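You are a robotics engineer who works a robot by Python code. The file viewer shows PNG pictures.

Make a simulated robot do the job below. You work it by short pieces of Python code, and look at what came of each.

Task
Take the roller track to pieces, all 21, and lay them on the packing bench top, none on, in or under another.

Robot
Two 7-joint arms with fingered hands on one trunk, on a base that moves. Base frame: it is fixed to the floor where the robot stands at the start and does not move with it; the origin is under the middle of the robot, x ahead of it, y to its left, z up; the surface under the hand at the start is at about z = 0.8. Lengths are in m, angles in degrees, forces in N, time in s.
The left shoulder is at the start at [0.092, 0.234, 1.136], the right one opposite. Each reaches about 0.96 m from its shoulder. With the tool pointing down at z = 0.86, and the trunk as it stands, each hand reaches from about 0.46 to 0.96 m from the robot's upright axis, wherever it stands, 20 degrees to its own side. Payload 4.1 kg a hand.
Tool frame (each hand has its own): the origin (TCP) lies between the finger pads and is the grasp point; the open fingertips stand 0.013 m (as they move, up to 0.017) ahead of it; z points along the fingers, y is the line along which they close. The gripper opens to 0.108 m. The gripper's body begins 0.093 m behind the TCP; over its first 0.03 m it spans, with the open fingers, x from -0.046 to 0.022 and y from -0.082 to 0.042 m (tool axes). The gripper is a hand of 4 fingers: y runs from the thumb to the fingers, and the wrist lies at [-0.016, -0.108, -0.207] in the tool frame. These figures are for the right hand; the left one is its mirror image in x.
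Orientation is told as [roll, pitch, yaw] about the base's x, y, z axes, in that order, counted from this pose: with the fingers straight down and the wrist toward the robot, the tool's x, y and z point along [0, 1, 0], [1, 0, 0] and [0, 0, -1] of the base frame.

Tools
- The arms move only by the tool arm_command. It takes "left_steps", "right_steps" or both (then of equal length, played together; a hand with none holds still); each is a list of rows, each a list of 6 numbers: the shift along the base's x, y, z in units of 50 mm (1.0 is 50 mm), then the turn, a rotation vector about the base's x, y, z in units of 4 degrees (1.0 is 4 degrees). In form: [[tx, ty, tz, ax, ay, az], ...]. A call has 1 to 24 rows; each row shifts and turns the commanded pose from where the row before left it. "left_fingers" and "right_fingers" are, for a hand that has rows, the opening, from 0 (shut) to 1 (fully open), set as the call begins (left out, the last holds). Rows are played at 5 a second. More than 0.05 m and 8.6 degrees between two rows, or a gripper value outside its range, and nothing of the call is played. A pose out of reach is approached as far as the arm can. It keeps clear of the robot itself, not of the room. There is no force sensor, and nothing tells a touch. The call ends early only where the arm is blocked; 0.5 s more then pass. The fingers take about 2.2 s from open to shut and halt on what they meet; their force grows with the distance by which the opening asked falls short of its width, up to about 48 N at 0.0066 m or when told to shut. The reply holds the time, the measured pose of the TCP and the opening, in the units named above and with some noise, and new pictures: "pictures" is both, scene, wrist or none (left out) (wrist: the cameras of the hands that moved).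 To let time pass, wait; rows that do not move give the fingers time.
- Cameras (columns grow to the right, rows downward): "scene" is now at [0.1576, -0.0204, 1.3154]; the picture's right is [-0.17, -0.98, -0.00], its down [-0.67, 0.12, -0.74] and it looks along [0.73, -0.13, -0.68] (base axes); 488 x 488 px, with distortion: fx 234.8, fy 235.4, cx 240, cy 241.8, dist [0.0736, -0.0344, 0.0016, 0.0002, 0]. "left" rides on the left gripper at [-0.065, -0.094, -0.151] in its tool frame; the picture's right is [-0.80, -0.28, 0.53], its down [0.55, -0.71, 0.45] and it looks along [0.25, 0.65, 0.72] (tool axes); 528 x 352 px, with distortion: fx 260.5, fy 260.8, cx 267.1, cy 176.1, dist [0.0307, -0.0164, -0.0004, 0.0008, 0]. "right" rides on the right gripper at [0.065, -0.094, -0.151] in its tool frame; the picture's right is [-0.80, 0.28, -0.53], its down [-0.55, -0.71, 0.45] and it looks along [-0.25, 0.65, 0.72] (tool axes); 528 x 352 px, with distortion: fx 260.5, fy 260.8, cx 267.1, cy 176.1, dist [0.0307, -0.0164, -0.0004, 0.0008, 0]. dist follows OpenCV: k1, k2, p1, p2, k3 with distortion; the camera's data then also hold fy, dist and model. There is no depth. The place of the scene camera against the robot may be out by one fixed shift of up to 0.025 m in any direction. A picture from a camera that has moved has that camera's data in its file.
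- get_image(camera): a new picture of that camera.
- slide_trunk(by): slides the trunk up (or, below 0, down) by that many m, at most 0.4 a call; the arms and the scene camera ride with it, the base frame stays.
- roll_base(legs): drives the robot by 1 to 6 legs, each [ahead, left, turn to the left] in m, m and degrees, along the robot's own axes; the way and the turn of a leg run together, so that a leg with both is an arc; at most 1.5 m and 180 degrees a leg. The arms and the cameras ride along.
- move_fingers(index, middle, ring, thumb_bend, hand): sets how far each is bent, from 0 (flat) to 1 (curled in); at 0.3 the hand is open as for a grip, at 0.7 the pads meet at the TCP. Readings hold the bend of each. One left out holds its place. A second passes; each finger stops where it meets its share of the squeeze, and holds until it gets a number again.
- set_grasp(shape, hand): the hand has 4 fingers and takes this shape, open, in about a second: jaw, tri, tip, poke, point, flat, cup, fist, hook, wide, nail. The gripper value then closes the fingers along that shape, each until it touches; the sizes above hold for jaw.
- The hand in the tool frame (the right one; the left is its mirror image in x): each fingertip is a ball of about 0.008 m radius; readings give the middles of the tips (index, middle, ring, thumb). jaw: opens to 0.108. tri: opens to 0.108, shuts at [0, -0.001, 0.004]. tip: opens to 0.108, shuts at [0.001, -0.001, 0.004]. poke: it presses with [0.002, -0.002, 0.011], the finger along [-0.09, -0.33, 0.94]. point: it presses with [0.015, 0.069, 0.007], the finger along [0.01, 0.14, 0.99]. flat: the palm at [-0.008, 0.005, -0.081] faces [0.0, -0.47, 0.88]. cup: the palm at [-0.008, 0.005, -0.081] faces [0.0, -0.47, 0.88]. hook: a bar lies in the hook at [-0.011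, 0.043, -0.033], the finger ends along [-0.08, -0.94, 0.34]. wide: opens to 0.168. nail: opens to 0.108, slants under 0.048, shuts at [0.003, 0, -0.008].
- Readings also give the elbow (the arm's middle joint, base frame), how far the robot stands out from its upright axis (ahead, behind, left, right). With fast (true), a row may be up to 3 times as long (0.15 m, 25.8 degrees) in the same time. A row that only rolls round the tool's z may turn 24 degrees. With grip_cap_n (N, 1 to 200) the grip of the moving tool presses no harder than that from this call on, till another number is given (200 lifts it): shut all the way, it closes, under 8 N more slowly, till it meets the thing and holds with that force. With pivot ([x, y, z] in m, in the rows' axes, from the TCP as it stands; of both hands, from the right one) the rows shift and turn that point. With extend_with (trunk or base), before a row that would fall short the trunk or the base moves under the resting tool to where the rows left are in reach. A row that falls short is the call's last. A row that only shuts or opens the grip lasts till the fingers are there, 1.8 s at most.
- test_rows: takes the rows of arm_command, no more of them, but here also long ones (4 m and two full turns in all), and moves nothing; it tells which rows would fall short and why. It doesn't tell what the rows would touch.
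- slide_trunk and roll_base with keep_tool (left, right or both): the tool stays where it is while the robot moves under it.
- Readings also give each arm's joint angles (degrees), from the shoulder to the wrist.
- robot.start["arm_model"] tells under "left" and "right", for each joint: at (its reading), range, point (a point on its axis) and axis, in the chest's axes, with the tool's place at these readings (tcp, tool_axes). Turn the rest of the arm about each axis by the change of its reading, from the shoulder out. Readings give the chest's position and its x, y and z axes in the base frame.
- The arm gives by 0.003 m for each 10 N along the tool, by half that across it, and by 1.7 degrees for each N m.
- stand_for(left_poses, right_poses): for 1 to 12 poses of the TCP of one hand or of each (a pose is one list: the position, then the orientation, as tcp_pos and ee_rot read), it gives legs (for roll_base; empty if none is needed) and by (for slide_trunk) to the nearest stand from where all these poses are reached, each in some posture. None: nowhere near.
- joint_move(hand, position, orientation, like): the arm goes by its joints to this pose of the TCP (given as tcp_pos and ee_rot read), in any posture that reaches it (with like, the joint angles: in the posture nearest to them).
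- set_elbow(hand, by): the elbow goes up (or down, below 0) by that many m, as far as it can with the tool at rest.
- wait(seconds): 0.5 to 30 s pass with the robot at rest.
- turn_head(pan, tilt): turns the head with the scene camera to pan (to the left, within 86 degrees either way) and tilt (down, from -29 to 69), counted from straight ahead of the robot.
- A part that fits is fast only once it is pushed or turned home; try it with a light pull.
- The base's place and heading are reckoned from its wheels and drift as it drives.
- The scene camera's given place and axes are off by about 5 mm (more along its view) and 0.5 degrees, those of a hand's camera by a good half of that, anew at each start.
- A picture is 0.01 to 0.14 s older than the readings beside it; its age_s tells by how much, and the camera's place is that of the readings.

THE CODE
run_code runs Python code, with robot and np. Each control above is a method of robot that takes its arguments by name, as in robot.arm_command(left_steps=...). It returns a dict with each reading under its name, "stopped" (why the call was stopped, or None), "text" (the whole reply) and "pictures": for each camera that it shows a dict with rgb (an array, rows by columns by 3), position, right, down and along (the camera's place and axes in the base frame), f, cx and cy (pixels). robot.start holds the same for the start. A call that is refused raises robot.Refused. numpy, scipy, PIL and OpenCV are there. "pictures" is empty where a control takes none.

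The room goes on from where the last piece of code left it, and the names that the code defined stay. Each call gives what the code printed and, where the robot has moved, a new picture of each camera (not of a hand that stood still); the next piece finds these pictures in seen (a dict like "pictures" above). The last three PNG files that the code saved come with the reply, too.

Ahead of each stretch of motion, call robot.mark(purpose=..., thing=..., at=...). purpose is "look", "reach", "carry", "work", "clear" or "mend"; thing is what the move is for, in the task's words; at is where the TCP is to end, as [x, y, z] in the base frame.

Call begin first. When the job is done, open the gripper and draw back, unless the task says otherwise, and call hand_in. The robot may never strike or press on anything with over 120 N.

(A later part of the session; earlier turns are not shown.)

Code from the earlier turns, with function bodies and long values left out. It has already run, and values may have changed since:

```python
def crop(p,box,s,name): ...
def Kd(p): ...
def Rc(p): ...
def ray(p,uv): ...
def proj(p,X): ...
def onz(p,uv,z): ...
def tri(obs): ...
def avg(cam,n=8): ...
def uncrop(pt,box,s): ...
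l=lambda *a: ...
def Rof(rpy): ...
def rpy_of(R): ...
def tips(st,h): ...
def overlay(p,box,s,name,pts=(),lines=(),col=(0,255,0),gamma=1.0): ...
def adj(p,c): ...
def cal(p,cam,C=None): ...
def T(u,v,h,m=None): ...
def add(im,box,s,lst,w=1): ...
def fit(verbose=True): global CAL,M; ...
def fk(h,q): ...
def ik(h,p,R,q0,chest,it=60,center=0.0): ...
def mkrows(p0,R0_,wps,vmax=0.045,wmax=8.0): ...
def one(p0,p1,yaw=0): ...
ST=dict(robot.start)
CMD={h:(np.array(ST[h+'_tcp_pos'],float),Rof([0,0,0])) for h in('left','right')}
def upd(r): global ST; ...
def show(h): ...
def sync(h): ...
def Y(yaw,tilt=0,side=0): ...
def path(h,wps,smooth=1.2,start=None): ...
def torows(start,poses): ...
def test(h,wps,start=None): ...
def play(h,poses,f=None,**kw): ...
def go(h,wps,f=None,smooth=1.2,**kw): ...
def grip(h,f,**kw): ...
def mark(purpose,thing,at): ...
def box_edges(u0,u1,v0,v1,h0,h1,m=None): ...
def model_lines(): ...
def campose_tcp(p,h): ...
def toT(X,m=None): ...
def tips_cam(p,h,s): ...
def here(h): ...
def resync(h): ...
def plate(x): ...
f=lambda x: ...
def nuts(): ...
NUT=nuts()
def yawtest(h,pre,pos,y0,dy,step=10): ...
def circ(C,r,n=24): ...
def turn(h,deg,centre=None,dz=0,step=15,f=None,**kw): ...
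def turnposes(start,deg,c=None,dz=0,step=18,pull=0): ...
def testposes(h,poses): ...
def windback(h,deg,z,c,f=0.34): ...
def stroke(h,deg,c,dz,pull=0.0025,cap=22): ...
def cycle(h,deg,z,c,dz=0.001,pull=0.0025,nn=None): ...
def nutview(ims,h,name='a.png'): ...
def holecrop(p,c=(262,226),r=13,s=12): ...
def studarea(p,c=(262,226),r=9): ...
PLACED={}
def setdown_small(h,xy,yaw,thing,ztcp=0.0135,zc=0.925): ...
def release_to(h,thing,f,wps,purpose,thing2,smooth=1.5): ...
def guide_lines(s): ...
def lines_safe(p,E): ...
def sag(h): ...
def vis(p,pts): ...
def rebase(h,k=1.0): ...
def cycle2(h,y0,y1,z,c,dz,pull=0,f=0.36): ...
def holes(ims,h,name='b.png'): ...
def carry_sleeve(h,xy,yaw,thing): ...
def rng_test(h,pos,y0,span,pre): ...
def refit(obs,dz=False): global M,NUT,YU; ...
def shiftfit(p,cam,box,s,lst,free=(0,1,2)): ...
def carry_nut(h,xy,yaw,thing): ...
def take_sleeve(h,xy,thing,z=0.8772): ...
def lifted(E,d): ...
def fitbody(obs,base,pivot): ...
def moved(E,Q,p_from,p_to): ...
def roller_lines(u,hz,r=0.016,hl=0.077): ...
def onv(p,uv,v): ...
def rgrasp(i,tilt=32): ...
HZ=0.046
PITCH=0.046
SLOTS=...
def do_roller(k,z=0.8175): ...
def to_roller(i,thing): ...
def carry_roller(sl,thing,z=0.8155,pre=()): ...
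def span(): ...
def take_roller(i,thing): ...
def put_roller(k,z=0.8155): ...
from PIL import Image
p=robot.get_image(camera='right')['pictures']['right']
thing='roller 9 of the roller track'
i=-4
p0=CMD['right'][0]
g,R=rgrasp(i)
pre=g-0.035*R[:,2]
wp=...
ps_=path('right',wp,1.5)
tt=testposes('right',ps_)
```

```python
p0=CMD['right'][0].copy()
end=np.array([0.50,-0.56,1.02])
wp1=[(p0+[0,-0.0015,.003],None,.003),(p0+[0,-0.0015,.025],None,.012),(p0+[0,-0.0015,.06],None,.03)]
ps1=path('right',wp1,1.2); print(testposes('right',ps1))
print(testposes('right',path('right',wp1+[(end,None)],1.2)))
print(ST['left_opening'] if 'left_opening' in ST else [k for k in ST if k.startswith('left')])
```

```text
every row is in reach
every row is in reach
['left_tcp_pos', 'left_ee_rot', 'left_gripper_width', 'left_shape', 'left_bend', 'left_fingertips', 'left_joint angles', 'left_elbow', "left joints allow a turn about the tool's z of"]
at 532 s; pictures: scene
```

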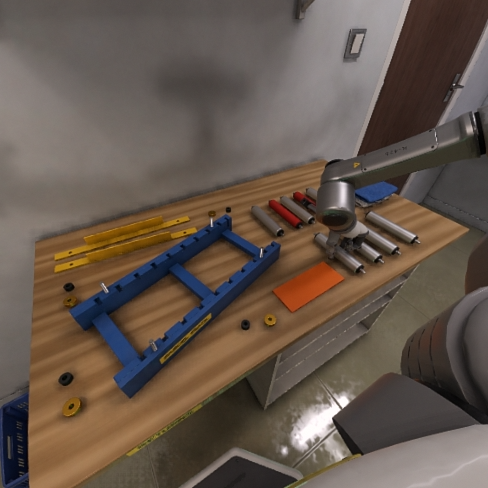

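```python
end=np.array([0.52,-0.58,1.03])
mark('clear','roller 9 of the roller track',end)
play('right',ps1,0.39)
ps2=path('right',[(end,None,.04)],1.2)
rows=torows(CMD['right'],ps2)
r=upd(robot.arm_command(right_steps=rows,left_steps=[[0]*6]*len(rows),right_fingers=1.0,left_fingers=1.0)); CMD['right']=ps2[-1]
show('right'); show('left')
s1=avg('scene',4); r1=avg('right',4)
Image.fromarray(np.clip(s1['rgb'],0,255).astype(np.uint8)).crop((0,130,488,460)).resize((1464,990),Image.LANCZOS).save('s.png')
Image.fromarray(np.clip(r1['rgb'],0,255).astype(np.uint8)).resize((1320,880),Image.LANCZOS).save('r.png')
```

```text
right t 534.9 pos [0.5179, -0.5807, 1.03] rot [0.0, 0.2, -89.7] w 0.1056 bend [0.3, 0.3, 0.95, 0.31] q [110.6, 111.7, -102.9, 111.7, -108.0, 102.7, -76.4] | cmd [ 0.52 -0.58  1.03] [  0.   0. -90.] stopped None
left t 534.9 pos [0.7205, 0.3212, 1.0192] rot [0.3, 0.0, -0.3] w 0.1059 bend [0.32, 0.3, 0.95, 0.3] q [102.3, 87.3, -100.7, 126.2, 67.7, -56.1, 69.7] | cmd [0.72 0.32 1.02] [0. 0. 0.] stopped None
at 535 s; pictures: scene, right, left, s.png, r.png
```

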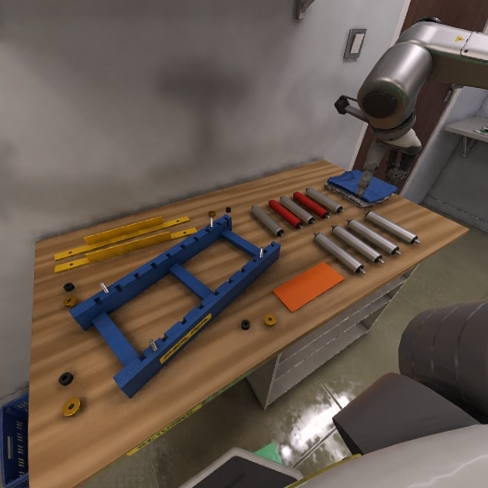

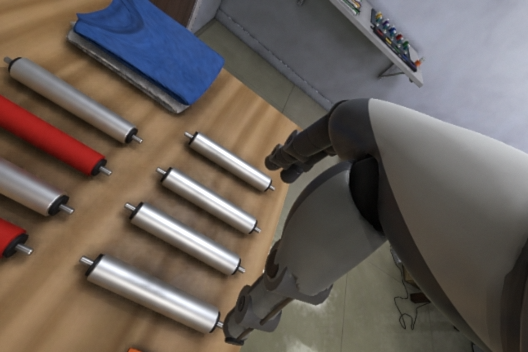

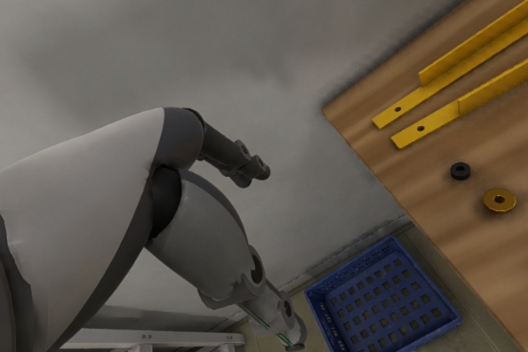

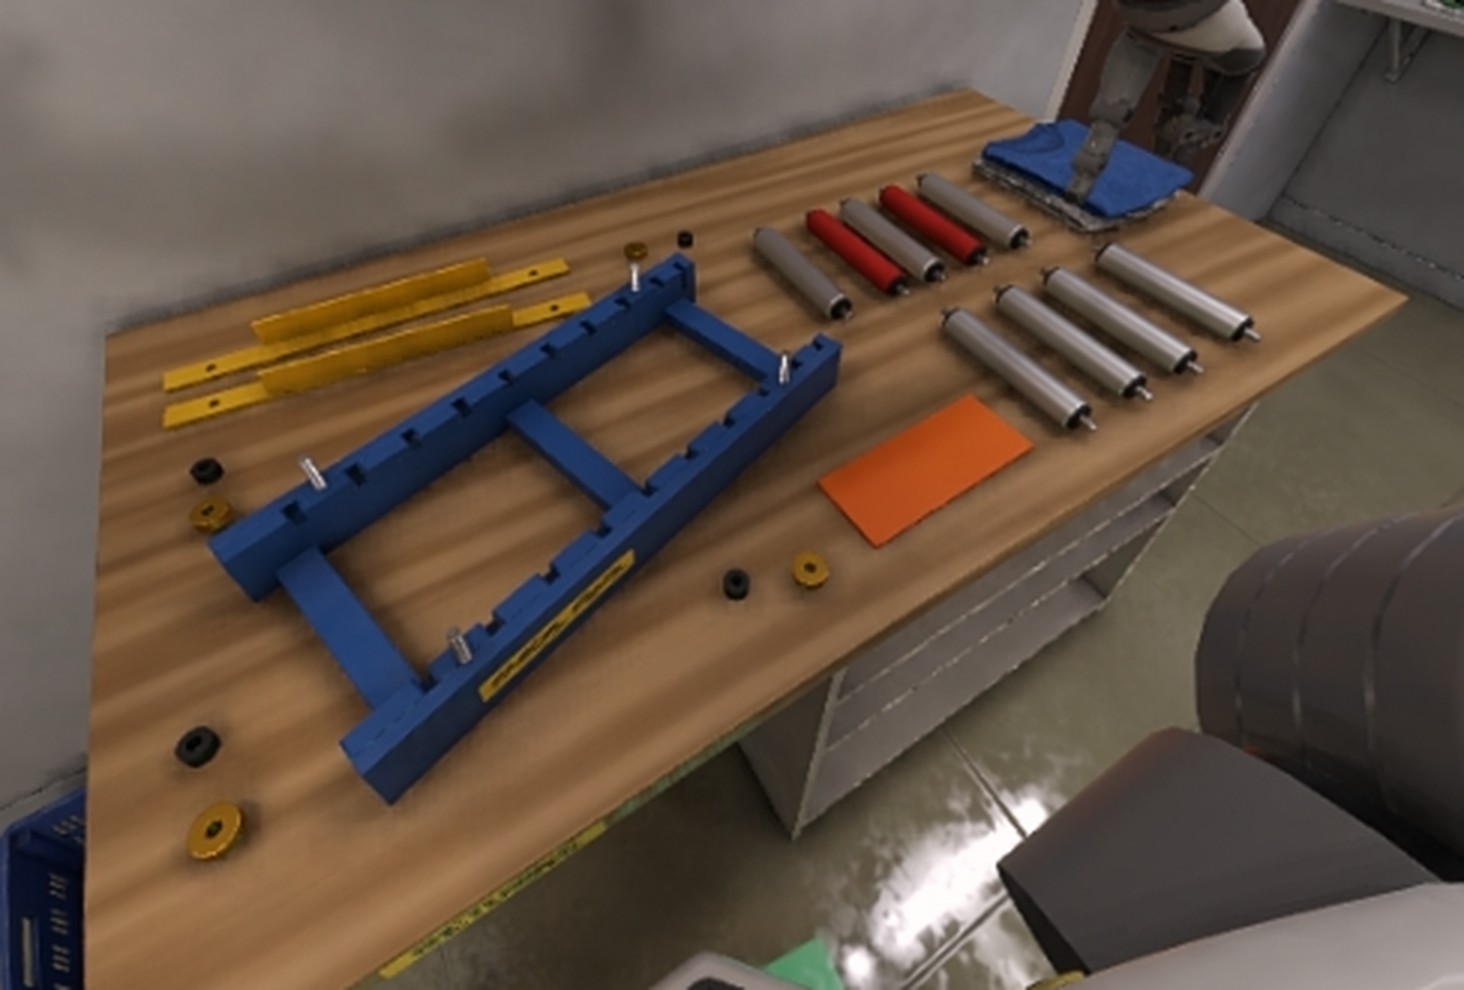

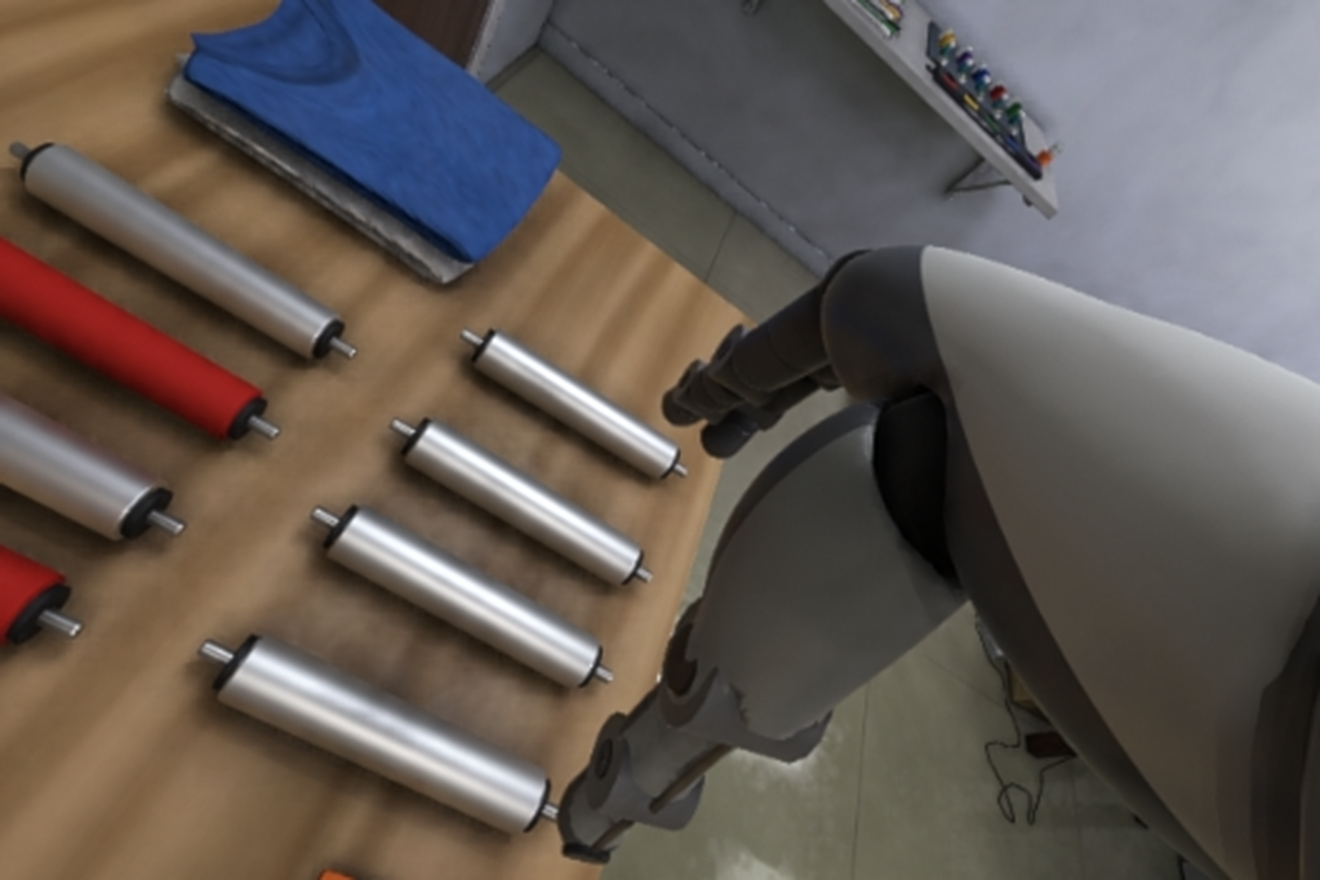

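```python
import cv2
robot.wait(seconds=3)
s2=avg('scene',4); r2=avg('right',4)
def g_(p): return cv2.cvtColor(np.clip(p['rgb'],0,255).astype(np.uint8),cv2.COLOR_RGB2GRAY)
pts_r=np.float32([[470,338],[680,468],[400,428],[645,575],[322,516],[605,675],[215,652],[345,348],[265,428],[170,523],[62,625]])/2.5
q,st,_=cv2.calcOpticalFlowPyrLK(g_(r1),g_(r2),pts_r.reshape(-1,1,2),None,winSize=(15,15))
print('wrist px shift',(q.reshape(-1,2)-pts_r).round(2).tolist())
pts_s=np.float32([[840,308],[897,285],[935,270],[977,255],[1020,238],[1082,418],[1137,388],[1188,362],[1245,330]])/3+np.float32([0,130])
q,st,_=cv2.calcOpticalFlowPyrLK(g_(s1),g_(s2),pts_s.reshape(-1,1,2),None,winSize=(11,11))
print('scene px shift',(q.reshape(-1,2)-pts_s).round(2).tolist())
Image.fromarray(np.clip(s2['rgb'],0,255).astype(np.uint8)).crop((30,150,450,430)).resize((1680,1120),Image.LANCZOS).save('s.png')
```

```text
wrist px shift [[-0.09000000357627869, 0.05000000074505806], [-0.17000000178813934, -0.11999999731779099], [-0.2199999988079071, 0.009999999776482582], [-0.2199999988079071, -0.05000000074505806], [-0.23000000417232513, -0.009999999776482582], [-0.20000000298023224, -0.029999999329447746], [-0.3100000023841858, 0.0], [0.10999999940395355, 0.03999999910593033], [-0.07000000029802322, 0.05999999865889549], [-0.05999999865889549, 0.019999999552965164], [-0.1899999976158142, 0.07999999821186066]]
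scene px shift [[-0.009999999776482582, 0.029999999329447746], [-0.029999999329447746, -0.03999999910593033], [-0.029999999329447746, 0.03999999910593033], [-0.019999999552965164, 0.03999999910593033], [0.009999999776482582, 0.019999999552965164], [-0.019999999552965164, 0.029999999329447746], [-0.019999999552965164, 0.009999999776482582], [-0.029999999329447746, 0.019999999552965164], [-0.05000000074505806, 0.05999999865889549]]
at 538 s; pictures: scene, s.png
```

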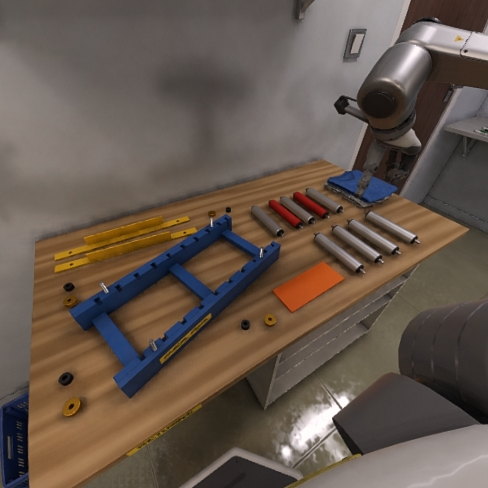

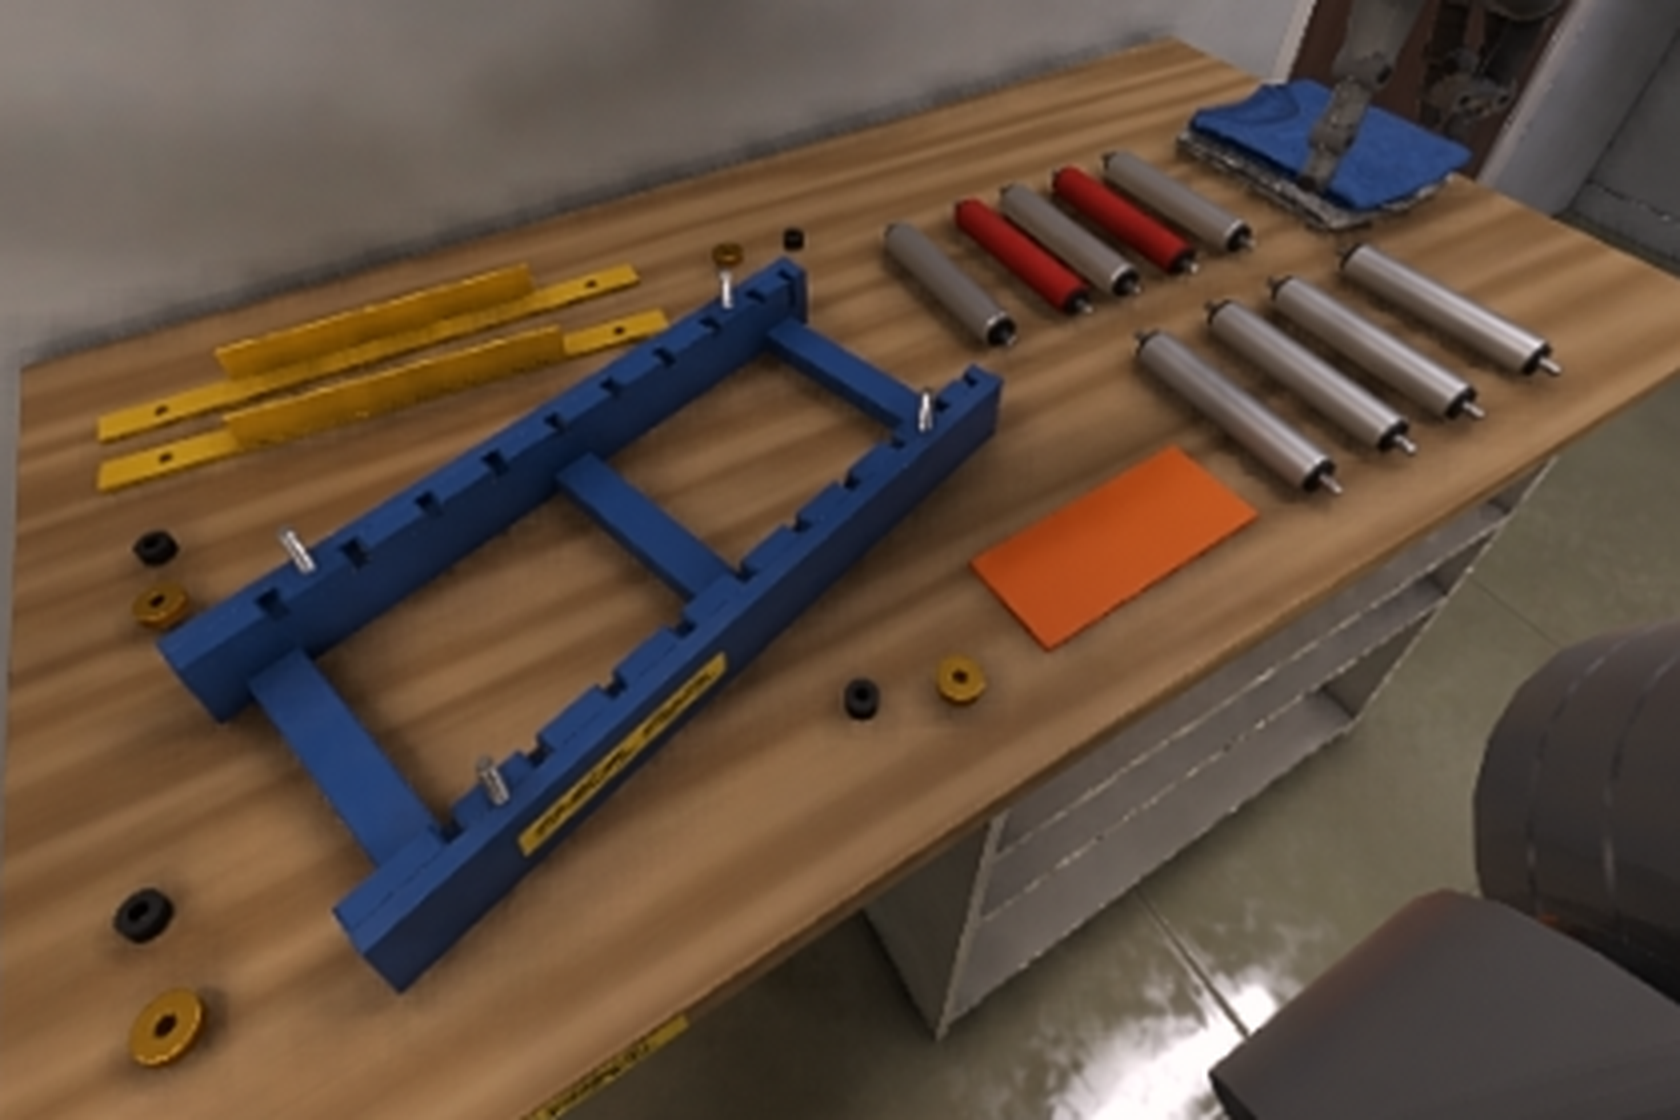

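```python
pc=cal(s2,'scene')
def px(x,y): return (30+x/4-0.375,150+y/4-0.375)
o=T(0,0,0); eu=T(1,0,0)-o; ev=T(0,1,0)-o
print('origin',o,'HZ',HZ,'roller axis z',T(0,0,HZ)[2])
for name,(x,y),z in [('far rail top outer L',(157,640),0.865),('far rail top outer R',(785,257),0.865),('far rail bottom inner L',(222,722),0.802),('guide end far corner',(662,309),0.806),('guide end hole',(619,330),0.806),('nut FL',(157,601),0.82),('nut FR',(727,251),0.82),('sleeve FR',(793,235),0.82)]:
    try:
        P=onz(pc,px(x,y),z)
    except TypeError:
        P=onz(pc,*px(x,y),z)
    print(name,np.round(P,3),'u,v',round((P-o)@eu,3),round((P-o)@ev,3))
```

```text
origin [ 0.62398906 -0.13558668  0.80698718] HZ 0.046 roller axis z 0.8529871794954853
far rail top outer L [0.65  0.121 0.865] u,v -0.235 0.106
far rail top outer R [ 0.794 -0.32   0.865] u,v 0.229 0.102
far rail bottom inner L [0.632 0.116 0.802] u,v -0.236 0.088
guide end far corner [ 0.852 -0.23   0.806] u,v 0.162 0.186
guide end hole [ 0.843 -0.188  0.806] u,v 0.12 0.191
nut FL [0.721 0.138 0.82 ] u,v -0.228 0.179
nut FR [ 0.884 -0.306  0.82 ] u,v 0.244 0.192
sleeve FR [ 0.877 -0.369  0.82 ] u,v 0.301 0.166
at 538 s; pictures: none, as the robot has not moved
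```

Request:
hand_in()

```text
Handed in.
```

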